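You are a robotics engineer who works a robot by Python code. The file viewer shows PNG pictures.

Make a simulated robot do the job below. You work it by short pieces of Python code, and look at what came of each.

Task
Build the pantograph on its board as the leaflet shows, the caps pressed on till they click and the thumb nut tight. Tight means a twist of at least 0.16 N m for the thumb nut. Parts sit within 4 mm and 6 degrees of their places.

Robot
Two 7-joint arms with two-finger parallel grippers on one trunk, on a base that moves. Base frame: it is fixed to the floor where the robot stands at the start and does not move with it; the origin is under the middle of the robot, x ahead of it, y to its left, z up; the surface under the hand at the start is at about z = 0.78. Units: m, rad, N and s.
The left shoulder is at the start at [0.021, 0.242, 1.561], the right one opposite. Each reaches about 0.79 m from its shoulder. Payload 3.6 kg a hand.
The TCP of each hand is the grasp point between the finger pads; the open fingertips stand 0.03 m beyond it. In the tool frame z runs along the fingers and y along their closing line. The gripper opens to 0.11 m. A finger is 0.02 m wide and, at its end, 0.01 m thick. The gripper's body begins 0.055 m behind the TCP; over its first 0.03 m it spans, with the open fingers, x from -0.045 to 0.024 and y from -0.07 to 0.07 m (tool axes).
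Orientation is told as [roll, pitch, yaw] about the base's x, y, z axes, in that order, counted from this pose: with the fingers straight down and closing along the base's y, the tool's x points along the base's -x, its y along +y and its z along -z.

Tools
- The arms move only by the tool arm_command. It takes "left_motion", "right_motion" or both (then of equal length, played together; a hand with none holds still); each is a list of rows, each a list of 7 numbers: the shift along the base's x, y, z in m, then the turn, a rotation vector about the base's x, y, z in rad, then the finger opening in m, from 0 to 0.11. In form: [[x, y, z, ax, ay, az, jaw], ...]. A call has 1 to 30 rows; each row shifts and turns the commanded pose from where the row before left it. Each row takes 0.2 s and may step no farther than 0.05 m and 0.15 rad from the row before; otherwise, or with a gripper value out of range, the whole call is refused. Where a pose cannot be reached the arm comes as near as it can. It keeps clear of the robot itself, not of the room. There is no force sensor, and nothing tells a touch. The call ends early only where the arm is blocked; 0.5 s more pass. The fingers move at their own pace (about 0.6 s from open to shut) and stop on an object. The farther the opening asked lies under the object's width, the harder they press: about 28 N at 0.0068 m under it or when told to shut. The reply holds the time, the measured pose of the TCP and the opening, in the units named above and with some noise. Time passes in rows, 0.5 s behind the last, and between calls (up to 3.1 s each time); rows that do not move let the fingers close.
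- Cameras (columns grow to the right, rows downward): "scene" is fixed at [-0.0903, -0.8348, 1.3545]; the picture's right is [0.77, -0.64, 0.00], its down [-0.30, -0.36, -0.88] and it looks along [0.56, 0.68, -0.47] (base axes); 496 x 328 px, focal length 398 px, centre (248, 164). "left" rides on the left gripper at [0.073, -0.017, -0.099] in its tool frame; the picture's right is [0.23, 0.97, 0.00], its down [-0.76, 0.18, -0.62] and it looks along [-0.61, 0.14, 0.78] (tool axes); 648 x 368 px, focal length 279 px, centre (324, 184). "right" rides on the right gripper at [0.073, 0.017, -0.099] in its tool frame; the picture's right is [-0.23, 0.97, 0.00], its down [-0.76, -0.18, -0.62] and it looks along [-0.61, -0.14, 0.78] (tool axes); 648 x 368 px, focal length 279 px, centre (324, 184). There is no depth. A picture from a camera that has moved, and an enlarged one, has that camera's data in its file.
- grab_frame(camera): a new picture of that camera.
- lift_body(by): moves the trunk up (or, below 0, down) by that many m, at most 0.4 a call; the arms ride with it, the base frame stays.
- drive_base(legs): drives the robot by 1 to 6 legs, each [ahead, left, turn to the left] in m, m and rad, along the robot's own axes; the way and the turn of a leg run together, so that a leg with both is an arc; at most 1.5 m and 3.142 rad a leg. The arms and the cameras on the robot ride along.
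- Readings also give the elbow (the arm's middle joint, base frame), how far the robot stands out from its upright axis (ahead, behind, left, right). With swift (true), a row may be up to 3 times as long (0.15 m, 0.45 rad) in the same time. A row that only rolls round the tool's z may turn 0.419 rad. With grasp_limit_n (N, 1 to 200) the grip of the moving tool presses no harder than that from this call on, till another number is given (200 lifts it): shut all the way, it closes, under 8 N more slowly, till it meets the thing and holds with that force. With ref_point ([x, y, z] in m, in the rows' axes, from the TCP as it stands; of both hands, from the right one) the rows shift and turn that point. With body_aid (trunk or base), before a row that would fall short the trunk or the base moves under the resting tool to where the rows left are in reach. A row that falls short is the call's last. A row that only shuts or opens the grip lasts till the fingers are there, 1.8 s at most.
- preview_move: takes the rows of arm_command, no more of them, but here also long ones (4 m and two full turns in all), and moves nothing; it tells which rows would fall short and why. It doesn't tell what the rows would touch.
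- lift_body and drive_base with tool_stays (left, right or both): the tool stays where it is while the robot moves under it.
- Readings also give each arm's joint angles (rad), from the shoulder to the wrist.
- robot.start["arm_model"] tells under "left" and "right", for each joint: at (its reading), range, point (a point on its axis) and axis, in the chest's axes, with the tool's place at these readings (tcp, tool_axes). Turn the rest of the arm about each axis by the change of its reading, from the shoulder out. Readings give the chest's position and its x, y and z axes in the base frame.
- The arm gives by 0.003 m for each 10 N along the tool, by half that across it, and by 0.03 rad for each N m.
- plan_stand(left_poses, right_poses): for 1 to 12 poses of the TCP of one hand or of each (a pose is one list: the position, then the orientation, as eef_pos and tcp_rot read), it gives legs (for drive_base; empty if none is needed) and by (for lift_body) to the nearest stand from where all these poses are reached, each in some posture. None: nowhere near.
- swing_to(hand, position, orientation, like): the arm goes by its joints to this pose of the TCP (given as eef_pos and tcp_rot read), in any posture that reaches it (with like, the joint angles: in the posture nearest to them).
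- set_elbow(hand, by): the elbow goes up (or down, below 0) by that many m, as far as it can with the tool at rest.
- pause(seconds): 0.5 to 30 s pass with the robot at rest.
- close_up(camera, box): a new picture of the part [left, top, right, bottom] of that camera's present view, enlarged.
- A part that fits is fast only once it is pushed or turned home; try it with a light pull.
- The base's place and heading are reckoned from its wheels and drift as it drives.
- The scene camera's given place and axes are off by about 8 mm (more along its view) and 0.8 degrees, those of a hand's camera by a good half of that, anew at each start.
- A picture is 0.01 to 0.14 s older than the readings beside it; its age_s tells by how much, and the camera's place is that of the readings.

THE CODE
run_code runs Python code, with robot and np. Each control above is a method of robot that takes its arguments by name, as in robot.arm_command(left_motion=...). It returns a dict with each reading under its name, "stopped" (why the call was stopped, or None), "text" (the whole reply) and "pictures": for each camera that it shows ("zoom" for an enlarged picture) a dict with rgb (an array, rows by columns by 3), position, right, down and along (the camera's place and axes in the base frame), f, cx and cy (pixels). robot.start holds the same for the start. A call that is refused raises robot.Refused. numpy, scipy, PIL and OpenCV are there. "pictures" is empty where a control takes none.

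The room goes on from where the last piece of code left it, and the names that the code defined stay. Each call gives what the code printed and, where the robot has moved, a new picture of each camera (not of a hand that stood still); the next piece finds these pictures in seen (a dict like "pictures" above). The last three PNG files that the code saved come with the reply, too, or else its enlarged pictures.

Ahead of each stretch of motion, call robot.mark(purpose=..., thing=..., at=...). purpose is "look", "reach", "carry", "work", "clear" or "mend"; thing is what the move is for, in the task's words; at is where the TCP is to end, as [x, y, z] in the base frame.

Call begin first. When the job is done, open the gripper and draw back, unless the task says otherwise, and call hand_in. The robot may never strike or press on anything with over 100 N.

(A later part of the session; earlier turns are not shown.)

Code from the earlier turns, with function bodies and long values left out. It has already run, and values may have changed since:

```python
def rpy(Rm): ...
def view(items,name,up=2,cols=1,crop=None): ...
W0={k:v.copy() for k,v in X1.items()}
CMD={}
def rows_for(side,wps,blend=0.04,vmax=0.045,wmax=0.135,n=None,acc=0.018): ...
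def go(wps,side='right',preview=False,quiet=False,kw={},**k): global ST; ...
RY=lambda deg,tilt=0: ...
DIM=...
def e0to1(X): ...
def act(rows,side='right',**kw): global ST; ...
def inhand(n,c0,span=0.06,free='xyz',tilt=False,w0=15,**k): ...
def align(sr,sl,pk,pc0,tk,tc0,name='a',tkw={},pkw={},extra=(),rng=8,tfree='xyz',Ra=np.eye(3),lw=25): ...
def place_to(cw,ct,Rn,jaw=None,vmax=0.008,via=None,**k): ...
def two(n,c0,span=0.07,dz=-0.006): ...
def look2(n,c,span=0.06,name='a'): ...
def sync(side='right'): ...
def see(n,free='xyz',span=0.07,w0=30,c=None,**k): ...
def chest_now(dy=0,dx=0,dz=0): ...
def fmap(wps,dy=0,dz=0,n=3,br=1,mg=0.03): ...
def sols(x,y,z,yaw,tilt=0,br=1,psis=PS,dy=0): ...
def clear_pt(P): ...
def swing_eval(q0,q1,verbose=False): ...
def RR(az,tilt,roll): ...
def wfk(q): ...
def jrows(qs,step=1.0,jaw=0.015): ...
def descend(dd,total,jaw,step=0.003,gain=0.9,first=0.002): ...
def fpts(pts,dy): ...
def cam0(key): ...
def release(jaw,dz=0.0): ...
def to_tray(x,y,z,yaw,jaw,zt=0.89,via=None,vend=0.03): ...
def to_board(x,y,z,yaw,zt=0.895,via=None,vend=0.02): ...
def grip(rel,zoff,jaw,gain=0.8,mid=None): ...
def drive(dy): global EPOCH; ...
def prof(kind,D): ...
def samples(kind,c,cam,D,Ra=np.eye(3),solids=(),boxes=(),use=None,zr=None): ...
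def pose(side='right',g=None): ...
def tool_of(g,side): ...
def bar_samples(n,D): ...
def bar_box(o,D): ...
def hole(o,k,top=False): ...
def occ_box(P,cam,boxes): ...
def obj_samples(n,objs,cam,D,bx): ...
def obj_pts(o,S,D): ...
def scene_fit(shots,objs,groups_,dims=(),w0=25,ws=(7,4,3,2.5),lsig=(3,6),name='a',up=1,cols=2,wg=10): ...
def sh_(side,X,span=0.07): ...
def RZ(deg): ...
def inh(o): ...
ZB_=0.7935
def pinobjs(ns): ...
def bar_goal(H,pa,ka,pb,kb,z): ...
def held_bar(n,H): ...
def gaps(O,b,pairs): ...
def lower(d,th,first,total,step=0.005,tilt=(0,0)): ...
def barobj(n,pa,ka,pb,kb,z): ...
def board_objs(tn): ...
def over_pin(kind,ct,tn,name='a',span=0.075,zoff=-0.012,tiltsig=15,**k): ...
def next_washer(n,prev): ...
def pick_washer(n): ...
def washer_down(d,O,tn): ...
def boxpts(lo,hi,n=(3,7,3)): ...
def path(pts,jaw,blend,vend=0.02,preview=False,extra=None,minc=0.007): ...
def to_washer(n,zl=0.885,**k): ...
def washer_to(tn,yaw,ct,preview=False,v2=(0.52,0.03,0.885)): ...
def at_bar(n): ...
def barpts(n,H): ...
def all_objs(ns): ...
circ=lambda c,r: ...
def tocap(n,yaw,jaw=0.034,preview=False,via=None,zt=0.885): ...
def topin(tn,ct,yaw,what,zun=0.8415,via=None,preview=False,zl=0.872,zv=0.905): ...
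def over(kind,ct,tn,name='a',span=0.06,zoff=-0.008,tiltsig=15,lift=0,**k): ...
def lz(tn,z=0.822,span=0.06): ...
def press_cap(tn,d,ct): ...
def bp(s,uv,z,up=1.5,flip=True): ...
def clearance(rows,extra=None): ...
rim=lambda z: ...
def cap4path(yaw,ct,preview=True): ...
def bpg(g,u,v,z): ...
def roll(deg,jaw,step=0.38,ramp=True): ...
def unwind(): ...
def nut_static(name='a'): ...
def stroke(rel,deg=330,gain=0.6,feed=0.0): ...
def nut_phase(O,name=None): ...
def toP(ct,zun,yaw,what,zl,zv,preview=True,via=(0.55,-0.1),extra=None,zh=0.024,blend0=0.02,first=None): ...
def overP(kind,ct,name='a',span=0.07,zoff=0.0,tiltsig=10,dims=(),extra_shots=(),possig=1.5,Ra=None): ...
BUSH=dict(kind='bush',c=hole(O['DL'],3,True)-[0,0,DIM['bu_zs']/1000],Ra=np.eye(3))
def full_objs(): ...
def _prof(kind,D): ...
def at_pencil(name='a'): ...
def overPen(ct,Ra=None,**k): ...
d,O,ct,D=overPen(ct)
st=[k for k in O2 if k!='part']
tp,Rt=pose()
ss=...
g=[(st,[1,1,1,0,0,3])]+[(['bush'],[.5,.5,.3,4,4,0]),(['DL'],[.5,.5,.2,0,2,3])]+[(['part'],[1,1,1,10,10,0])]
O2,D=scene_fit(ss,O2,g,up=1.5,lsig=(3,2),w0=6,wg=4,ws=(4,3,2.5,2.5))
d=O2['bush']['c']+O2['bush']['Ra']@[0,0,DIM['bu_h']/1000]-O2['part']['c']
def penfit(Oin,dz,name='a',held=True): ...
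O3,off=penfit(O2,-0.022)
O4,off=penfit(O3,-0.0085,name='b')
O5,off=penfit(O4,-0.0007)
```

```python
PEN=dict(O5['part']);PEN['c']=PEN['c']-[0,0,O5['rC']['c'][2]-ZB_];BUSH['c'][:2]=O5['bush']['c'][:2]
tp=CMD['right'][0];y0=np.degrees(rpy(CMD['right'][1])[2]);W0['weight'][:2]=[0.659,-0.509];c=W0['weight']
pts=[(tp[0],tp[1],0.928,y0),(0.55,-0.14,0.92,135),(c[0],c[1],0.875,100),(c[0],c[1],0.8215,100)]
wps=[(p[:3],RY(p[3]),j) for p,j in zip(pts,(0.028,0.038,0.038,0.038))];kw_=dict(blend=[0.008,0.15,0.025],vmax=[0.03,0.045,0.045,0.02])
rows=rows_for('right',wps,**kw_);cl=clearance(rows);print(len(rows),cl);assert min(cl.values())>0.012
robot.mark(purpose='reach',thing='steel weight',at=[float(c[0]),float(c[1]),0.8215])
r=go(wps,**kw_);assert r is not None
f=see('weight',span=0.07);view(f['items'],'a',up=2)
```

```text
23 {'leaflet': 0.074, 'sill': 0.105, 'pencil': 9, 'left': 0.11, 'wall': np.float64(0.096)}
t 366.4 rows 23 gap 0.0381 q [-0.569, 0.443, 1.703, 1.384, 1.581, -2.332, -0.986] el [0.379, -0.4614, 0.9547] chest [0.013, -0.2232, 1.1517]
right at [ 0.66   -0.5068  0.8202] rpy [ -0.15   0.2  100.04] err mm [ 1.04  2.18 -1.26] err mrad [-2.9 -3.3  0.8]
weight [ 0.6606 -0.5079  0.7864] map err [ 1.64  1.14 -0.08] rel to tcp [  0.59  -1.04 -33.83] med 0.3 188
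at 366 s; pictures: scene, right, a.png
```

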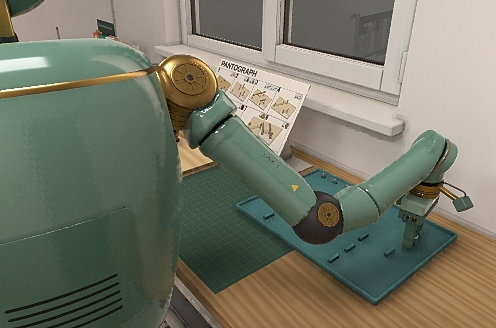

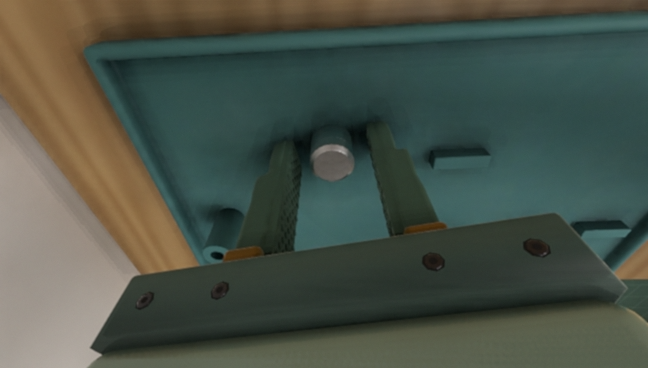

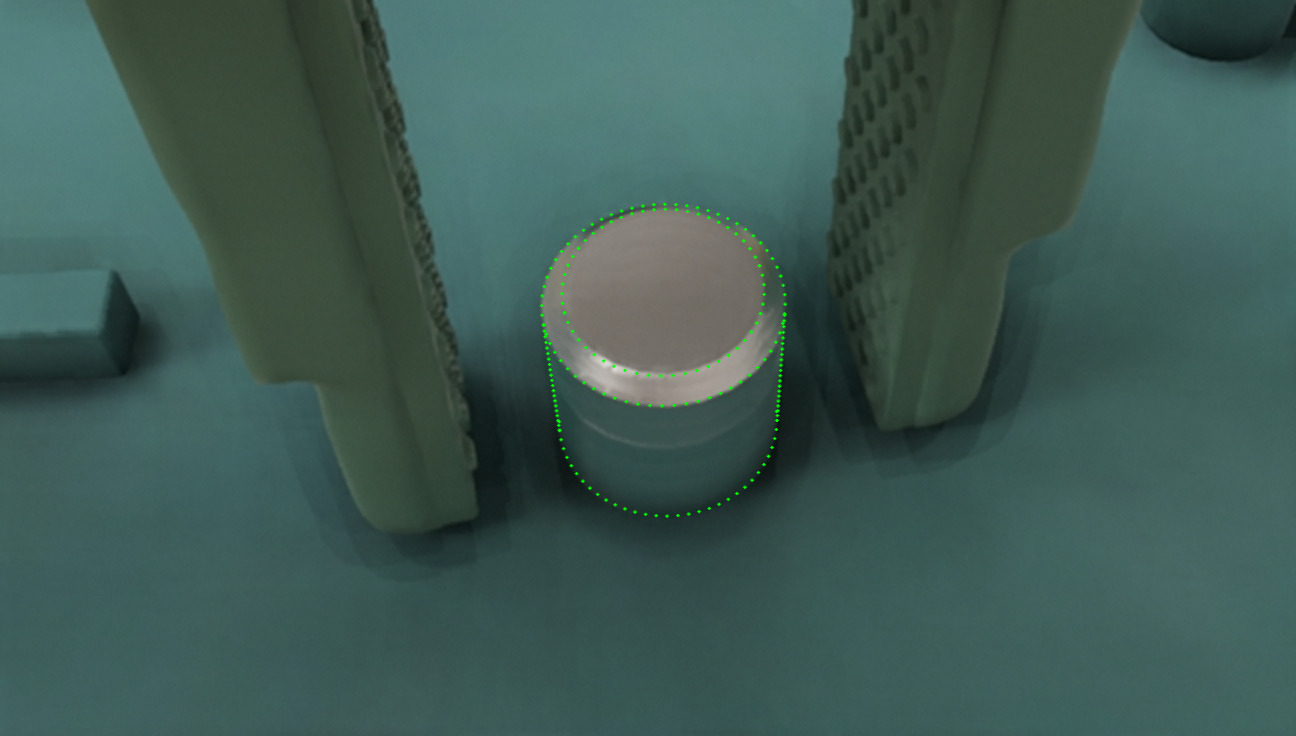

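```python
grip(f['rel'],0.035,0.01,gain=0.8)
h=inhand('weight',f['c'],span=0.07);ct=h['ct']
tp=CMD['right'][0];top=PEN['c']+PEN['Ra'][:,2]*0.084;t=np.r_[top[:2]-[0,0.001],0.8845]-RY(168)@ct
pts=[(tp[0],tp[1],0.875,100),(0.55,-0.14,0.935,130),(t[0],t[1],t[2]+0.022,168),(*t,168)]
wps=[(p[:3],RY(p[3]),0.01) for p in pts];kw_=dict(blend=[0.02,0.15,0.012],vmax=[0.025,0.045,0.045,0.015])
rows=rows_for('right',wps,**kw_);cl=clearance(rows);print(len(rows),cl);assert min(cl.values())>0.012
robot.mark(purpose='carry',thing='steel weight',at=[float(v) for v in t])
r=go(wps,**kw_);assert r is not None
def overW(ct,name='a',Oin=None):
    tp,Rt=pose();objs=full_objs();objs={k:objs[k] for k in objs if k in('DL','LS','rC','pC','wrC','crC','bush')};objs['pen']=dict(PEN,held=False);st=list(objs)
    objs['part']=dict(kind='weight',c=tp+Rt@ct,Ra=np.eye(3),held=True)
    ss=[sh_('right',objs['part']['c']+[0,0,-0.012],0.075),sh_('left',objs['part']['c']+[0,0,-0.003],0.06),sh_('left',BUSH['c']+[0,0,0.012],0.07)]
    g=[(st,[3,3,2,0,0,3])]+[(['bush'],[.8,.8,.3,6,6,0]),(['DL'],[.6,.6,.3,0,3,5]),(['pen'],[.8,.8,.3,12,12,0])]+[(['part'],[1.5,1.5,1.5,12,12,0])]
    O,D=scene_fit(ss,objs,g,name=name,up=1.5,cols=2,lsig=(3,2))
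    top=O['pen']['c']+O['pen']['Ra'][:,2]*0.084;d=top-O['part']['c'];ct2=Rt.T@(O['part']['c']-tp)
    print('pencil top minus weight mm',(d*1000).round(2),'in hand',(ct2*1000).round(2),'weight lean',(O['part']['Ra'][:2,2]*1000).round(0),'pencil lean',(O['pen']['Ra'][:2,2]*1000).round(0),'tip over board',round((O['pen']['c'][2]-O['rC']['c'][2])*1000,2));return d,O,ct2
d,O,ct=overW(ct)
```

```text
t 367.1 gap 0.0211 q [-0.571, 0.445, 1.707, 1.381, 1.58, -2.332, -0.99] el [0.379, -0.4614, 0.9547]
right at [ 0.66   -0.5083  0.821 ] rpy [ -0.24   0.31 100.12] err mm [ 0.48  1.5  -1.4 ] err mrad [-4.6 -5.1  2.2]
weight in hand mm [-0.03 -0.07 34.22] world [ 0.6602 -0.5084  0.7868] axis mrad [0. 0.] med 0.52 118
22 {'leaflet': 0.08, 'sill': 0.106, 'pencil': 9, 'left': 0.11, 'wall': np.float64(0.095)}
t 372.0 rows 22 gap 0.0211 q [-0.984, 2.344, 0.904, 1.916, 2.101, -1.339, -0.175] el [0.4957, -0.064, 1.2255] chest [0.0128, -0.2227, 1.1514]
right at [0.3266 0.1391 0.9163] rpy [ -0.27  -0.1  168.19] err mm [ 1.2   1.58 -2.43] err mrad [5.  0.6 3.4]
fit {'r:LS': (0.6, 44), 'r:DL': (0.25, 49), 'r:bush': (0.9, 134), 'r:pen': (0.36, 72), 'r:part': (0.42, 112), 'l:DL': (0.58, 135), 'l:crC': (0.38, 121), 'l:pen': (0.36, 155), 'l:part': (0.44, 115), 'l:LS': (0.95, 18), 'l:rC': (0.45, 136), 'l:pC': (0.97, 17), 'l:wrC': (0.98, 25), 'l:bush': (0.43, 178)} left corr [ 1.6 -0.8 -1.2 -3.5  1.6  0.4] {}
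pencil top minus weight mm [-0.38 -1.22 -4.72] in hand [-0.32  0.02 34.94] weight lean [-0.  2.] pencil lean [13.  0.] tip over board 0.68
at 372 s; pictures: scene, right, a.png
```

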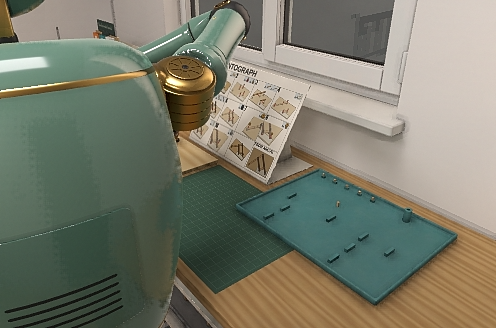

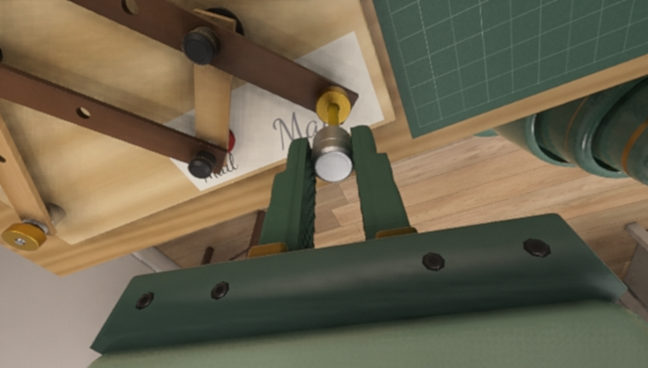

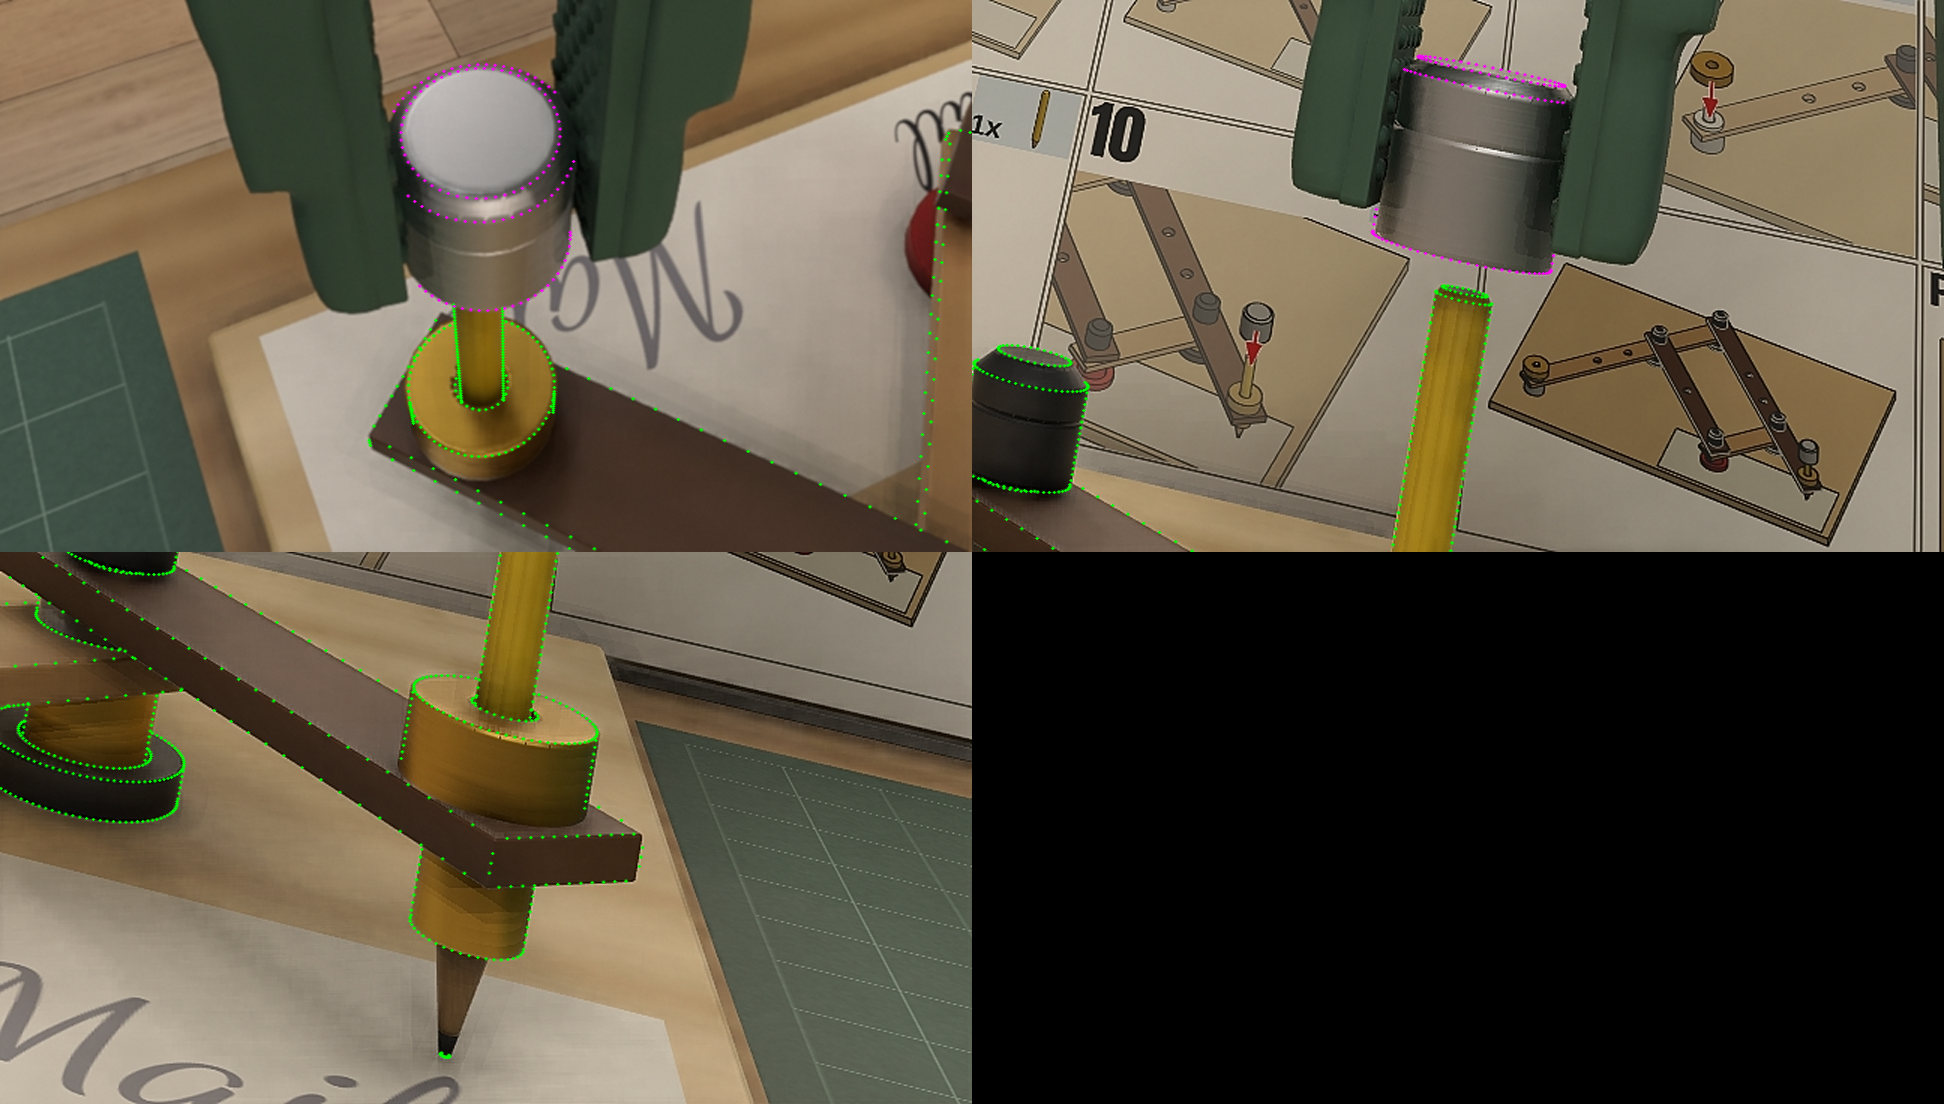

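```python
BUSH['Ra']=O5['bush']['Ra'];BUSH['c'][2]=O5['bush']['c'][2]-(O5['rC']['c'][2]-ZB_)
def overW(ct,name='a',pl=2):
    tp,Rt=pose();objs=full_objs();objs={k:objs[k] for k in objs if k in('DL','LS','rC','pC','wrC','crC','bush')};objs['pen']=dict(PEN,held=False);st=list(objs)
    objs['part']=dict(kind='weight',c=tp+Rt@ct,Ra=np.eye(3),held=True)
    ss=[sh_('right',objs['part']['c']+[0,0,-0.012],0.075),sh_('left',objs['part']['c']+[0,0,-0.003],0.06),sh_('left',BUSH['c']+[0,0,0.012],0.07)]
    g=[(st,[3,3,2,0,0,3]),(['bush','pen'],[.8,.8,.3,0,0,0]),(['DL'],[.6,.6,.3,0,3,5]),(['pen'],[.1,.2,.2,8,pl,0])]+[(['part'],[1.5,1.5,1.5,12,12,0])]
    O,D=scene_fit(ss,objs,g,name=name,up=1.5,cols=2,lsig=(3,2))
    top=O['pen']['c']+O['pen']['Ra'][:,2]*0.084;d=top-O['part']['c'];ct2=Rt.T@(O['part']['c']-tp)
    print('pencil top minus weight mm',(d*1000).round(2),'in hand',(ct2*1000).round(2),'weight lean',(O['part']['Ra'][:2,2]*1000).round(0),'pencil lean',(O['pen']['Ra'][:2,2]*1000).round(0),'tip over board',round((O['pen']['c'][2]-O['rC']['c'][2])*1000,2));return d,O,ct2
d,O,ct=overW(ct,name=None,pl=1)
act([[d[0]*0.85,d[1]*0.85,d[2]+0.0012,0,0,0,0.01]])
d,O,ct=overW(ct,pl=1)
```

```text
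fit {'r:LS': (0.52, 43), 'r:DL': (0.2, 50), 'r:bush': (0.95, 115), 'r:pen': (0.47, 68), 'r:part': (0.38, 113), 'l:DL': (0.53, 140), 'l:crC': (0.4, 128), 'l:pen': (0.4, 157), 'l:part': (0.38, 115), 'l:LS': (0.95, 19), 'l:rC': (0.52, 136), 'l:pC': (0.85, 17), 'l:wrC': (0.94, 25), 'l:bush': (0.56, 173)} left corr [ 1.4 -0.6 -1.4 -2.8  1.   0.2] {}
pencil top minus weight mm [-0.93 -1.11 -4.71] in hand [-0.48 -0.04 35.18] weight lean [-2.  0.] pencil lean [6. 2.] tip over board 0.62
t 372.7 gap 0.0211 q [-0.99, 2.347, 0.902, 1.918, 2.093, -1.33, -0.171] el [0.4994, -0.064, 1.2255]
right at [0.3258 0.1386 0.9132] rpy [ -0.29  -0.06 168.16] err mm [ 1.2   2.03 -1.98] err mrad [5.1 0.  2.8]
fit {'r:LS': (0.42, 43), 'r:DL': (0.2, 51), 'r:bush': (0.87, 112), 'r:pen': (0.35, 63), 'r:part': (0.38, 111), 'l:LS': (0.82, 20), 'l:wrC': (0.22, 32), 'l:DL': (0.55, 151), 'l:crC': (0.37, 120), 'l:pen': (0.39, 162), 'l:part': (0.54, 117), 'l:rC': (0.52, 143), 'l:pC': (0.96, 18), 'l:bush': (0.72, 167)} left corr [ 1.4 -0.4 -1.5 -2.6  0.9  0.4] {}
pencil top minus weight mm [-0.16 -0.45 -1.93] in hand [-0.39  0.   35.  ] weight lean [-1.  1.] pencil lean [6. 1.] tip over board 0.57
at 373 s; pictures: scene, a.png
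```

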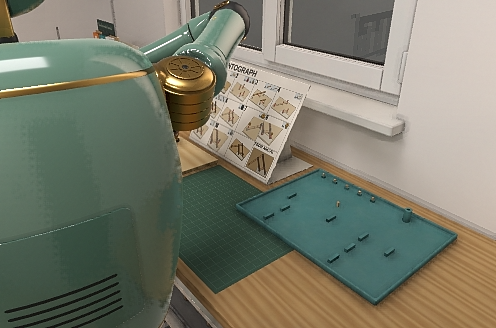

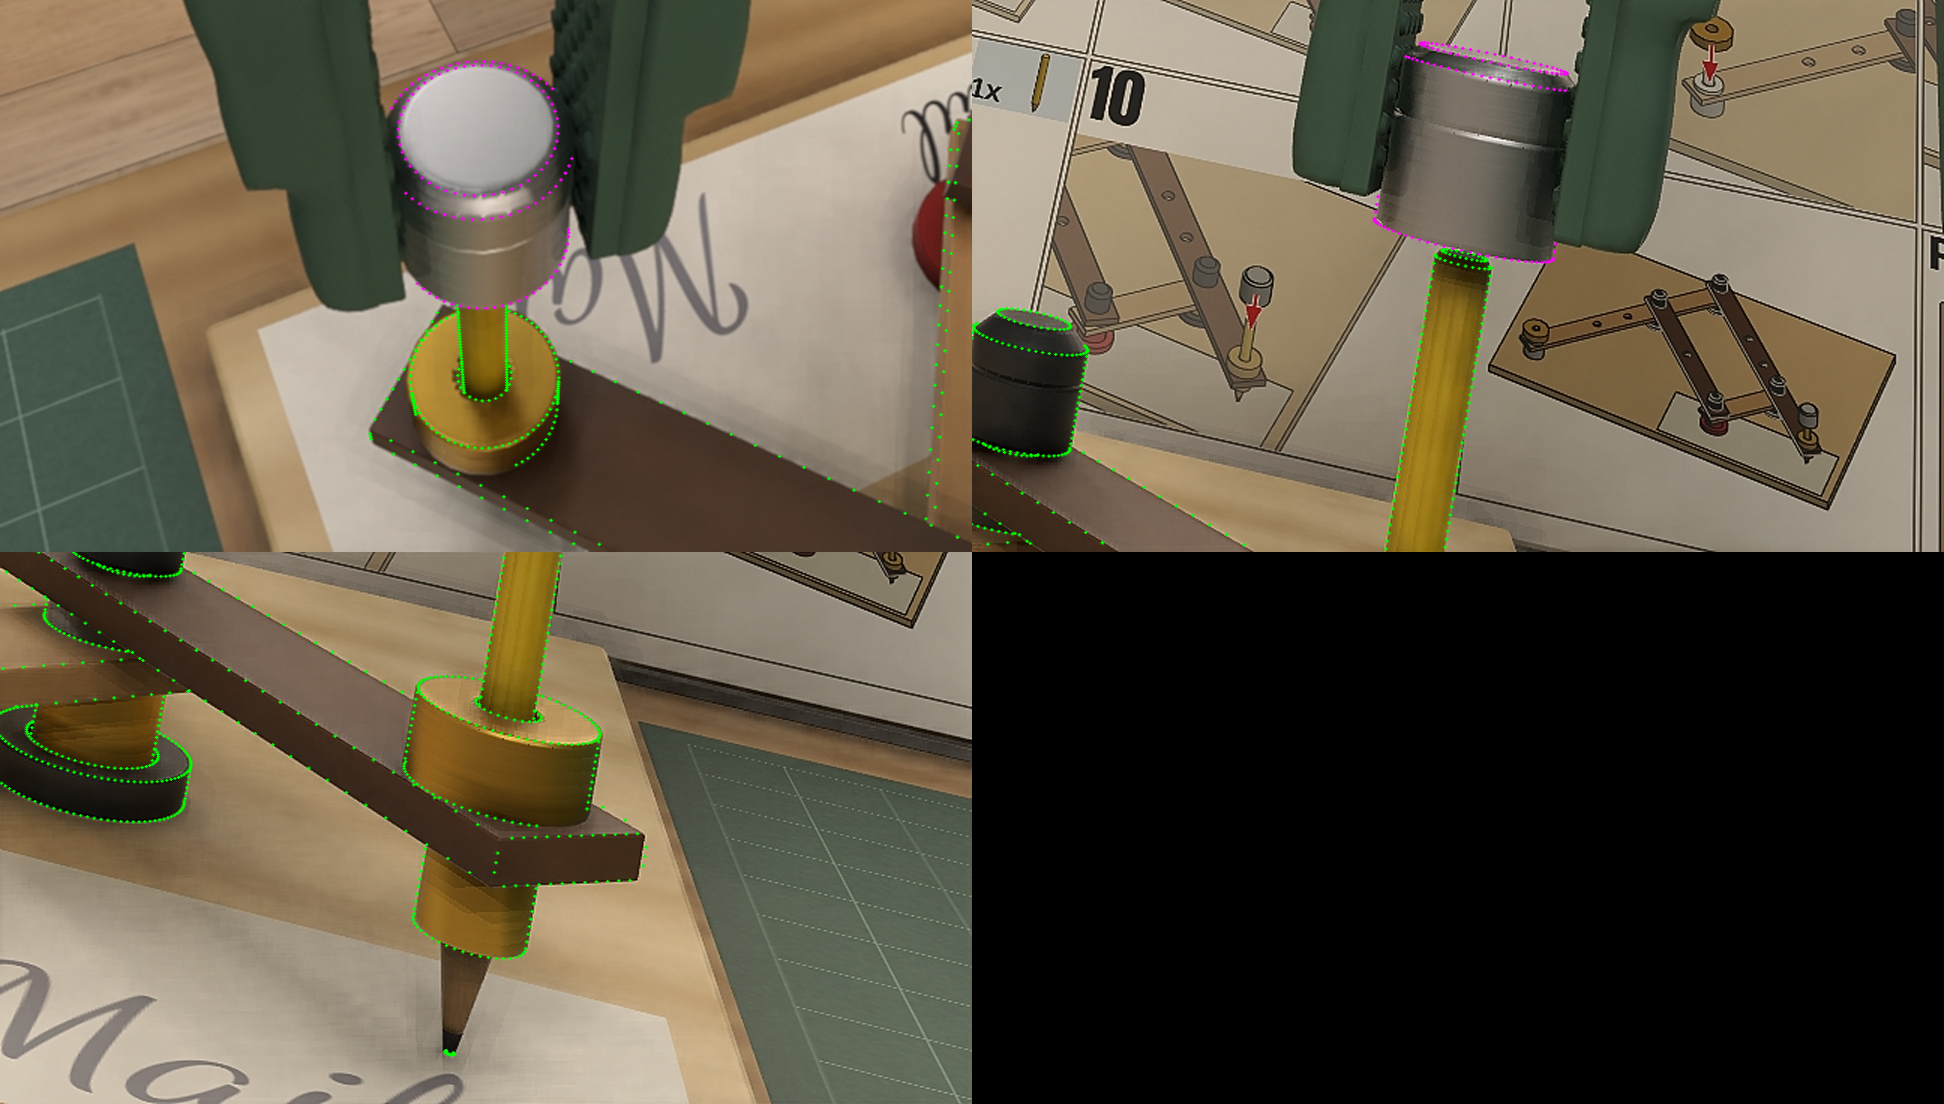

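```python
act([[d[0]*0.6,d[1]*0.7,-0.001,0,0,0,0.01],[0,0,-0.0015,0,0,0,0.01],[0,0,-0.0018,0,0,0,0.01]])
d,O,ct=overW(ct,pl=3,name='b')
if d[2]>0.0013:
    dz=0.0118-d[2];act([[0,0,-dz/3,0,0,0,0.01]]*3)
    d,O,ct=overW(ct,pl=5)
```

```text
t 373.5 gap 0.0211 q [-0.998, 2.354, 0.901, 1.913, 2.082, -1.321, -0.171] el [0.4947, -0.0619, 1.2192]
right at [0.3245 0.1397 0.9087] rpy [ -0.25  -0.08 168.18] err mm [-0.01  3.45 -2.18] err mrad [4.5 0.5 3.2]
fit {'r:LS': (0.58, 42), 'r:DL': (0.27, 50), 'r:bush': (1.03, 114), 'r:pen': (0.28, 60), 'r:part': (0.44, 109), 'l:LS': (0.71, 25), 'l:pC': (0.63, 19), 'l:wrC': (0.29, 36), 'l:DL': (0.6, 164), 'l:crC': (0.42, 151), 'l:bush': (0.6, 188), 'l:pen': (0.23, 138), 'l:part': (0.34, 117), 'l:rC': (0.64, 143)} left corr [ 1.1  0.1 -1.8 -3.   0.6  0.4] {}
pencil top minus weight mm [ 0.82 -0.66  1.6 ] in hand [-0.14  0.05 34.72] weight lean [-3.  2.] pencil lean [6. 5.] tip over board 0.53
t 374.4 gap 0.0211 q [-1.021, 2.36, 0.894, 1.911, 2.053, -1.295, -0.169] el [0.4993, -0.0602, 1.2184]
right at [0.3237 0.1387 0.8992] rpy [ -0.2   -0.08 168.23] err mm [-0.88  2.46 -1.54] err mrad [3.7 0.7 4. ]
fit {'r:LS': (0.32, 6), 'r:DL': (0.33, 51), 'r:bush': (1.06, 99), 'r:pen': (0.46, 36), 'r:part': (0.44, 112), 'l:LS': (0.95, 30), 'l:rC': (0.55, 191), 'l:pC': (0.74, 30), 'l:wrC': (0.2, 36), 'l:DL': (0.54, 175), 'l:crC': (0.46, 150), 'l:bush': (0.53, 264), 'l:pen': (0.28, 114), 'l:part': (0.34, 113)} left corr [ 0.7  0.1 -0.8 -3.7  0.8  0.7] {}
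pencil top minus weight mm [ 1.26 -0.13 12.76] in hand [-0.18  0.03 34.77] weight lean [-2.  1.] pencil lean [6. 1.] tip over board 0.61
at 374 s; pictures: scene, right, b.png, a.png
```

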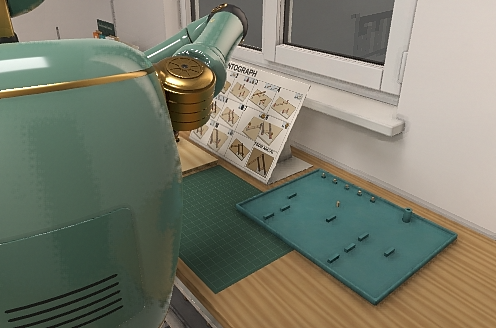

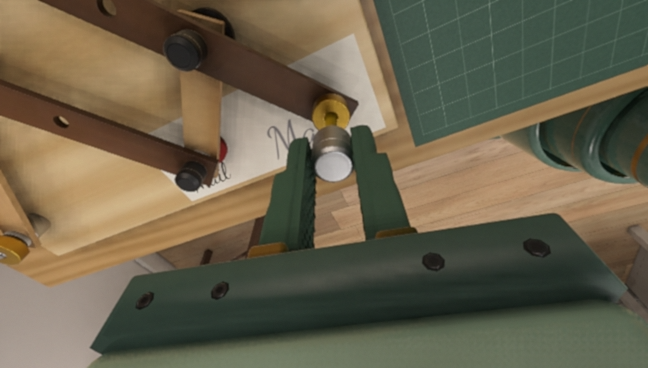

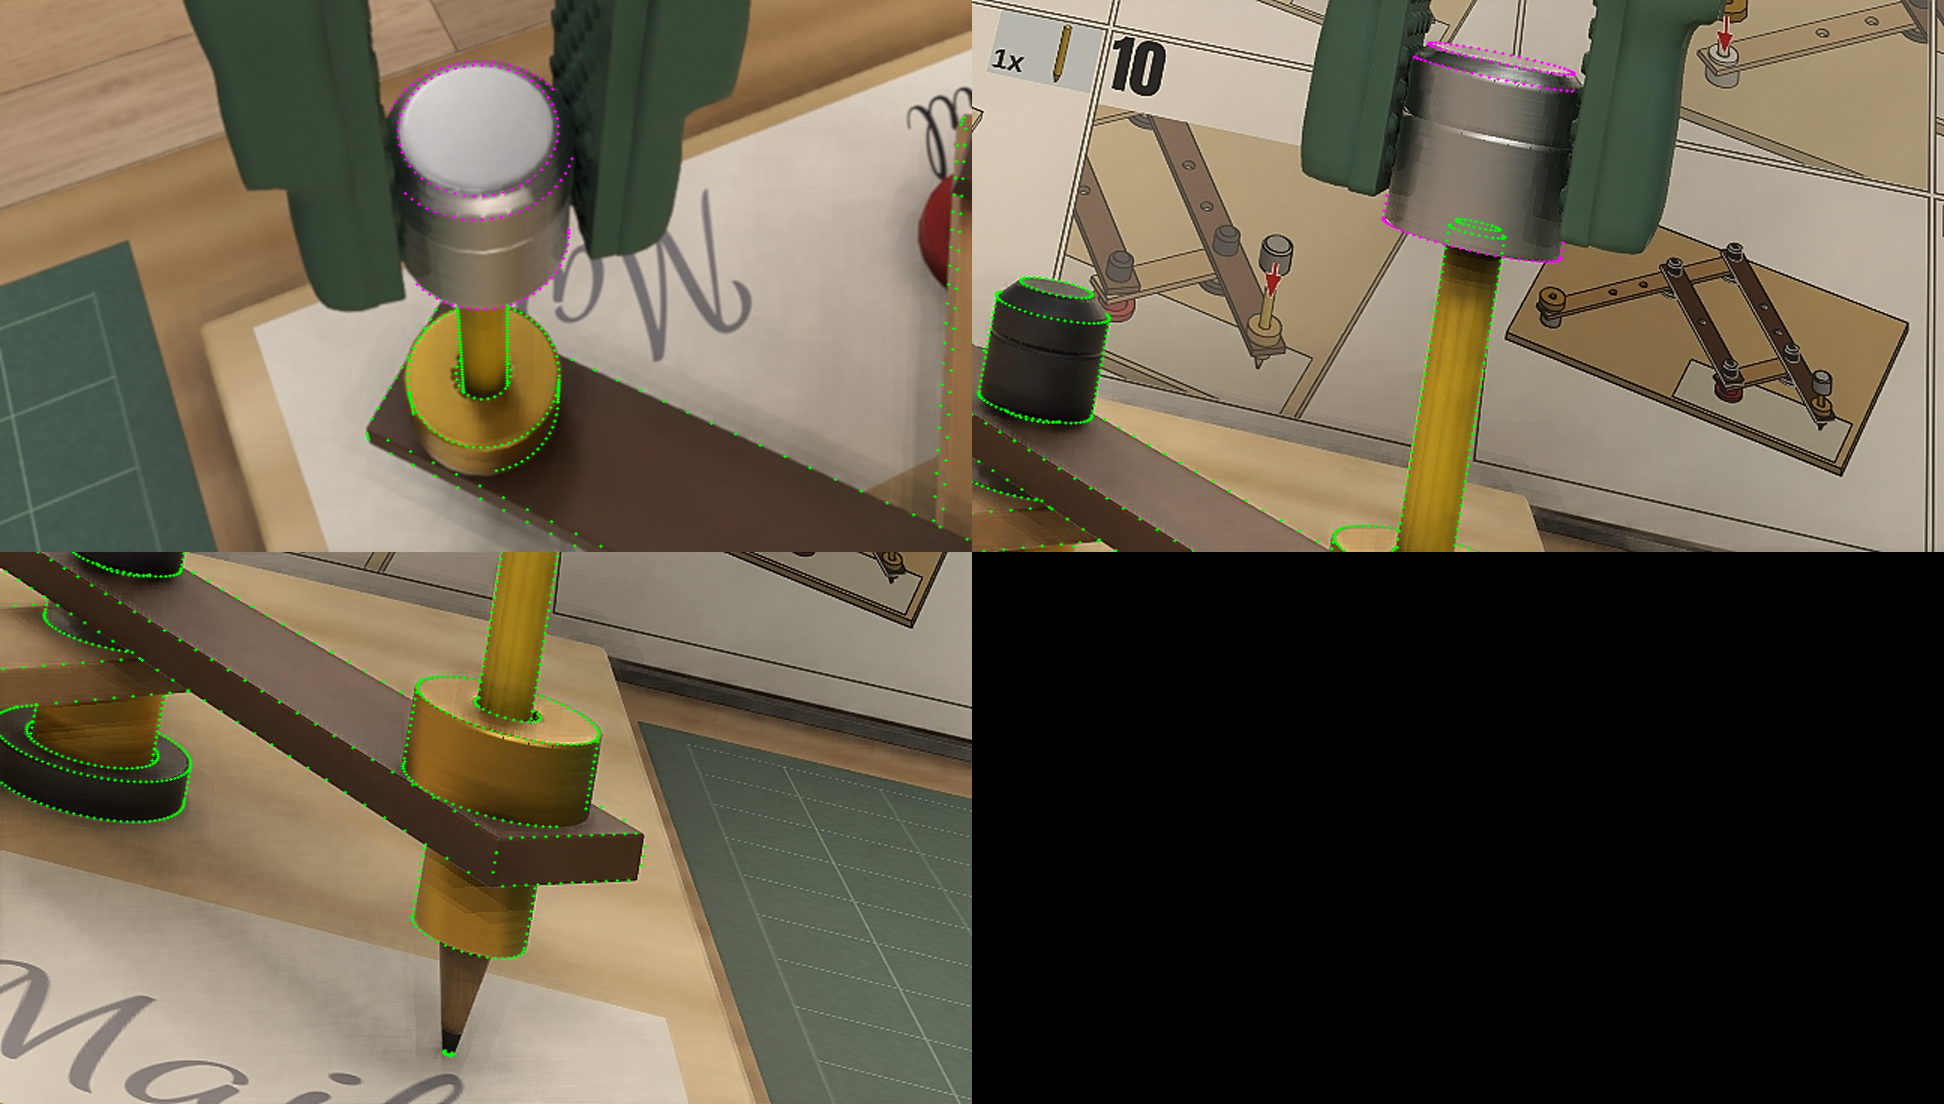

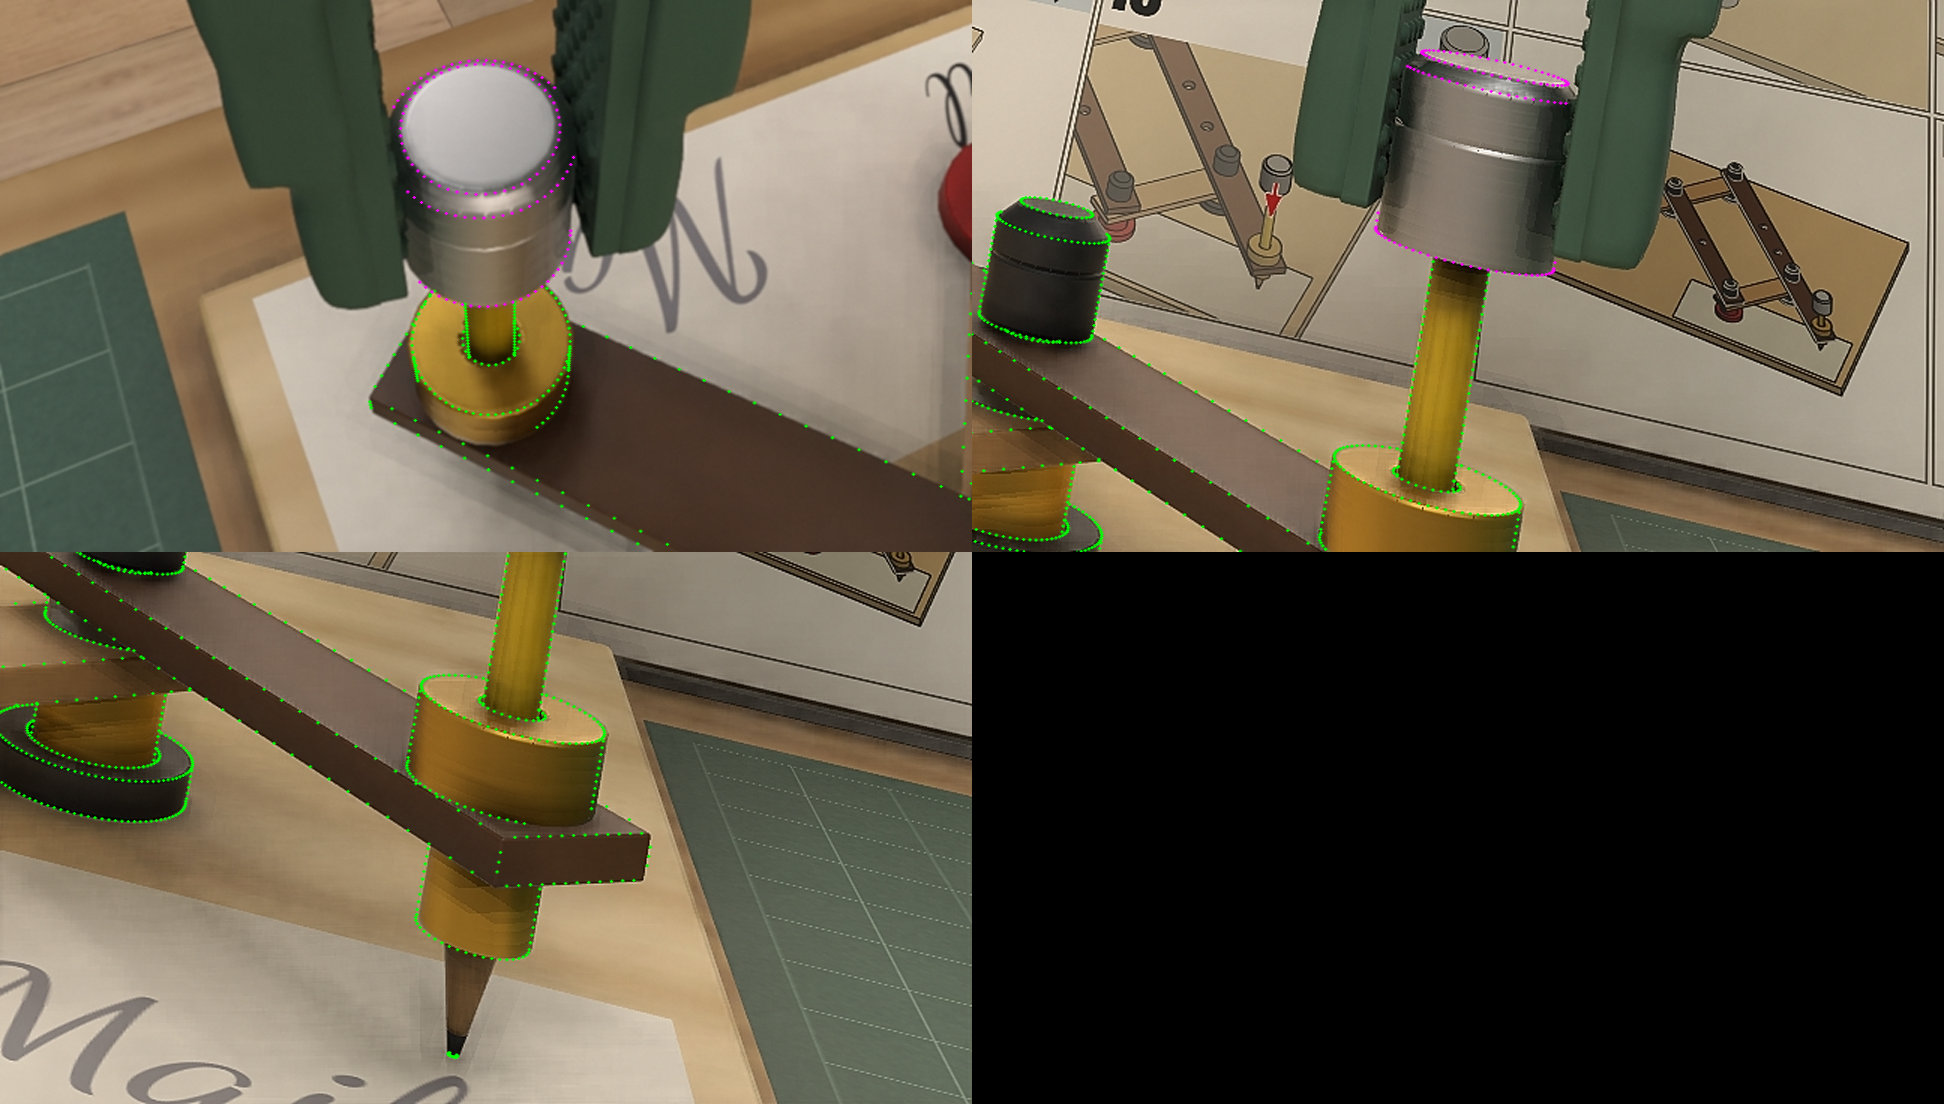

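```python
robot.mark(purpose='clear',thing='steel weight',at=[0.40,0.05,0.95])
release(0.042)
tp,Rt=pose();objs={k:dict(v) for k,v in O.items()};objs['part']['held']=False;al=list(objs)
ss=[sh_('right',objs['part']['c']+[0,0,-0.005],0.075),sh_('left',objs['part']['c']+[0,0,-0.003],0.06),sh_('left',BUSH['c']+[0,0,0.012],0.07)]
g=[(al,[2,2,2,0,0,3]),(['bush'],[.8,.8,.3,6,6,0]),(['DL'],[.6,.6,.3,0,3,5]),(['pen'],[.8,.8,.2,15,15,0]),(['part'],[2,2,2,30,30,0])]
O6,D=scene_fit(ss,objs,g,up=1.5,lsig=(3,2))
top=O6['pen']['c']+O6['pen']['Ra'][:,2]*0.084;print('pencil top minus weight',((top-O6['part']['c'])*1000).round(2),'weight lean',(O6['part']['Ra'][:2,2]*1000).round(0),'pencil lean',(O6['pen']['Ra'][:2,2]*1000).round(0),'weight rel tcp',((O6['part']['c']-tp)*1000).round(1))
```

```text
t 375.0 gap 0.0419 q [-1.021, 2.36, 0.894, 1.908, 2.056, -1.297, -0.171] el [0.4968, -0.0562, 1.2184]
right at [0.3237 0.1392 0.8997] rpy [ -0.19  -0.09 168.23] err mm [-0.8   2.94 -1.04] err mrad [3.5 0.9 4. ]
fit {'r:LS': (0.64, 28), 'r:DL': (0.25, 48), 'r:bush': (0.82, 96), 'r:pen': (0.59, 34), 'r:part': (0.36, 184), 'l:LS': (1.02, 29), 'l:rC': (0.53, 191), 'l:pC': (0.73, 30), 'l:wrC': (0.26, 36), 'l:DL': (0.55, 174), 'l:crC': (0.46, 147), 'l:bush': (0.66, 271), 'l:pen': (0.31, 113), 'l:part': (0.61, 166)} left corr [ 0.5  0.1 -1.1 -3.6  0.4  0.2] {}
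pencil top minus weight [ 1.05 -0.32 13.78] weight lean [-32.   6.] pencil lean [5. 1.] weight rel tcp [ -0.3  -0.1 -36.7]
at 375 s; pictures: scene, right, a.png
```

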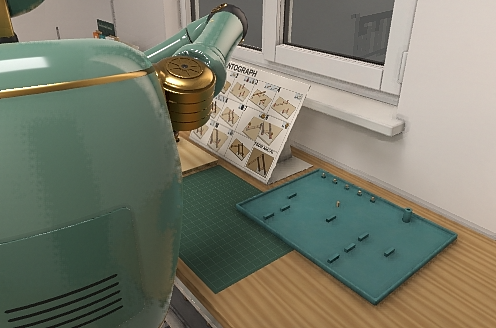

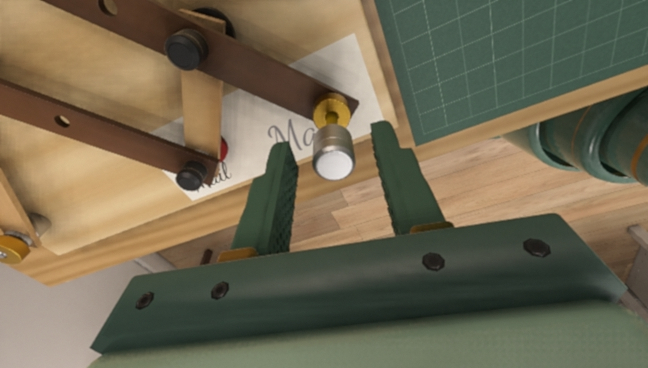

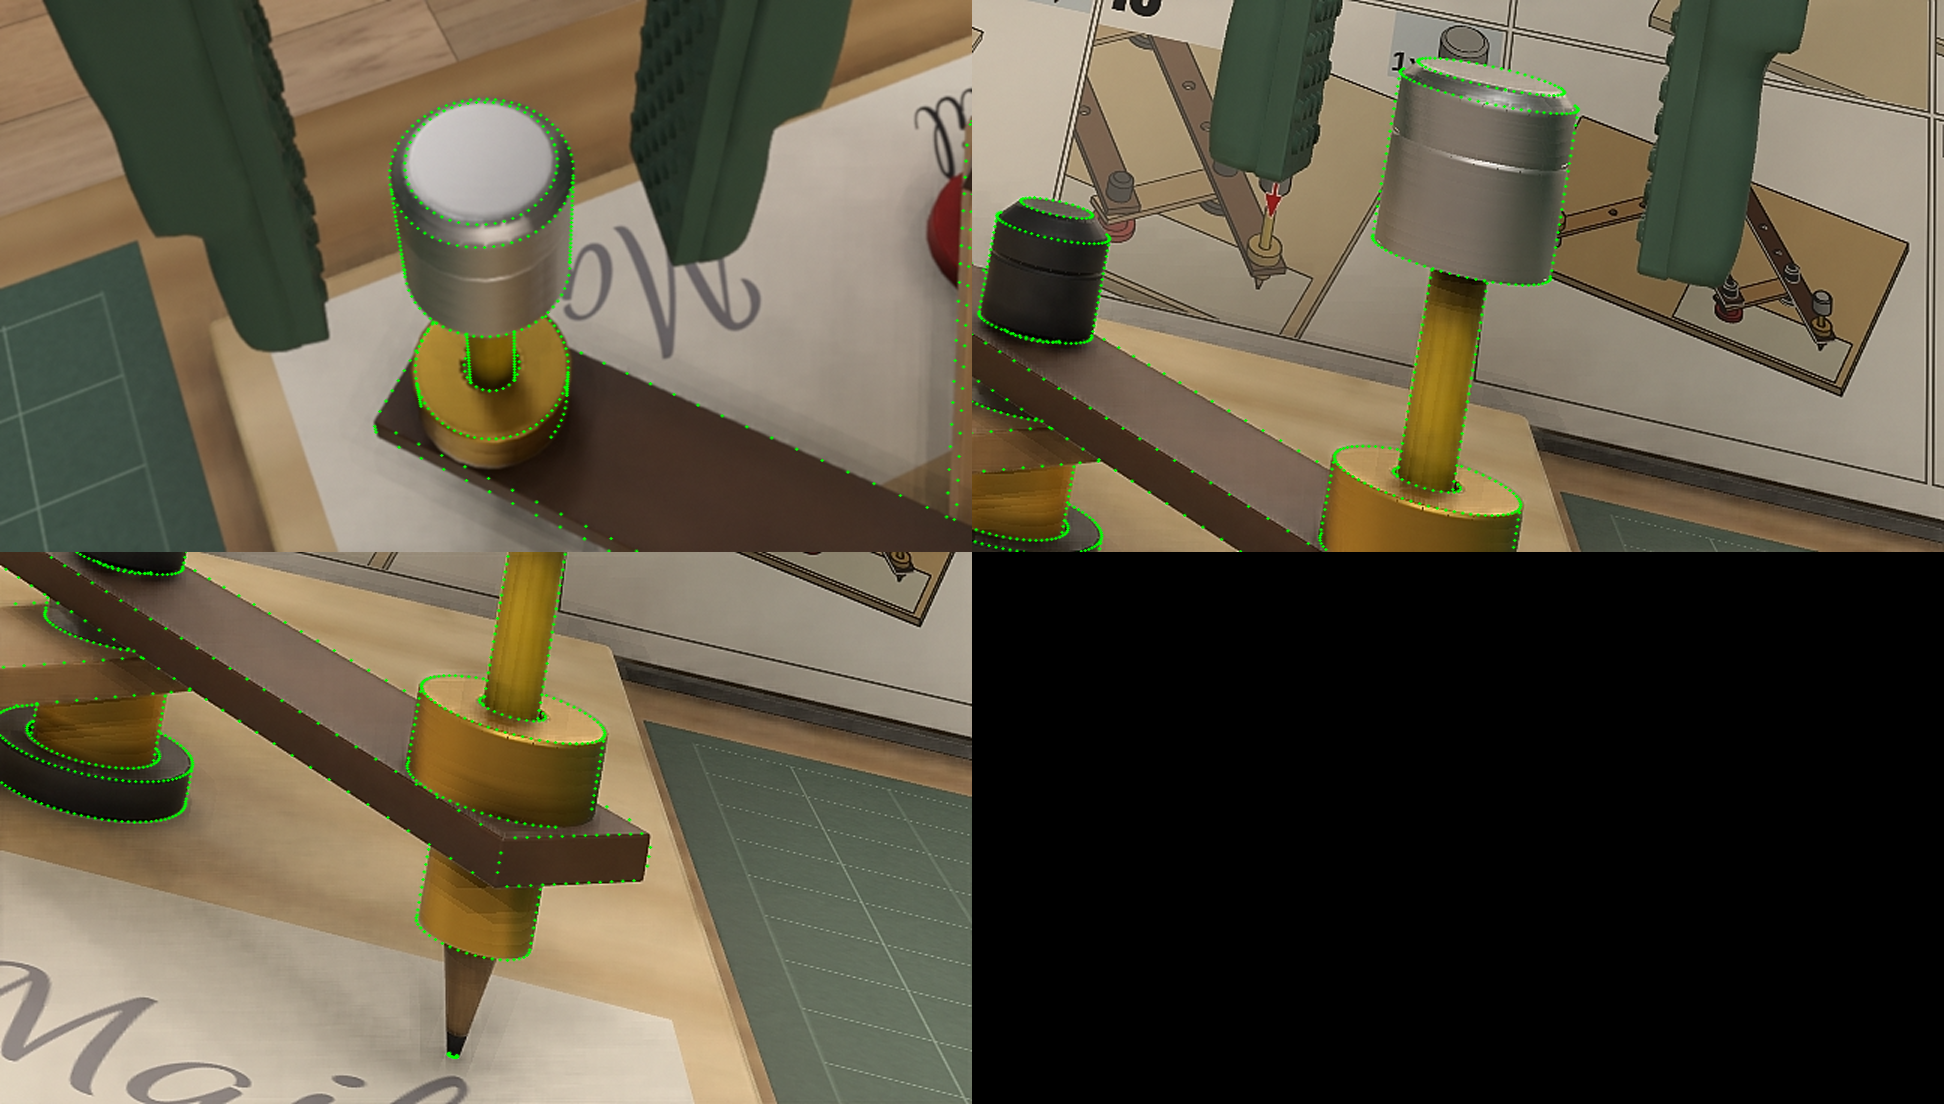

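```python
tp=CMD['right'][0]
pts=[(tp[0],tp[1],0.955,168),(0.42,0.08,1.0,150)]
robot.mark(purpose='clear',thing='steel weight',at=[0.42,0.08,1.0])
wps=[(p[:3],RY(p[3]),j) for p,j in zip(pts,(0.05,0.07))];kw_=dict(blend=[0.012],vmax=[0.025,0.04])
rows=rows_for('right',wps,**kw_);cl=clearance(rows);print(len(rows),cl);assert min(cl.values())>0.02
r=go(wps,**kw_);assert r is not None
a=sh_('left',[0.38,0.29,0.83],0.26);b=sh_('right',[0.40,0.29,0.81],0.42)
view([(a,[])],'a',up=3);view([(b,[])],'b',up=2.5)
```

```text
8 {'leaflet': 0.211, 'sill': 0.297, 'pencil': 9, 'left': 0.109, 'wall': np.float64(0.311)}
t 377.4 rows 8 gap 0.07 q [-0.59, 2.021, 0.74, 2.018, 2.309, -1.625, -0.01] el [0.5438, -0.1747, 1.245] chest [0.0128, -0.223, 1.1501]
right at [0.4196 0.0832 0.9987] rpy [ -0.16  -0.1  150.19] err mm [-0.44  3.18 -1.34] err mrad [3.2 0.2 3.3]
at 377 s; pictures: scene, right, a.png, b.png
```

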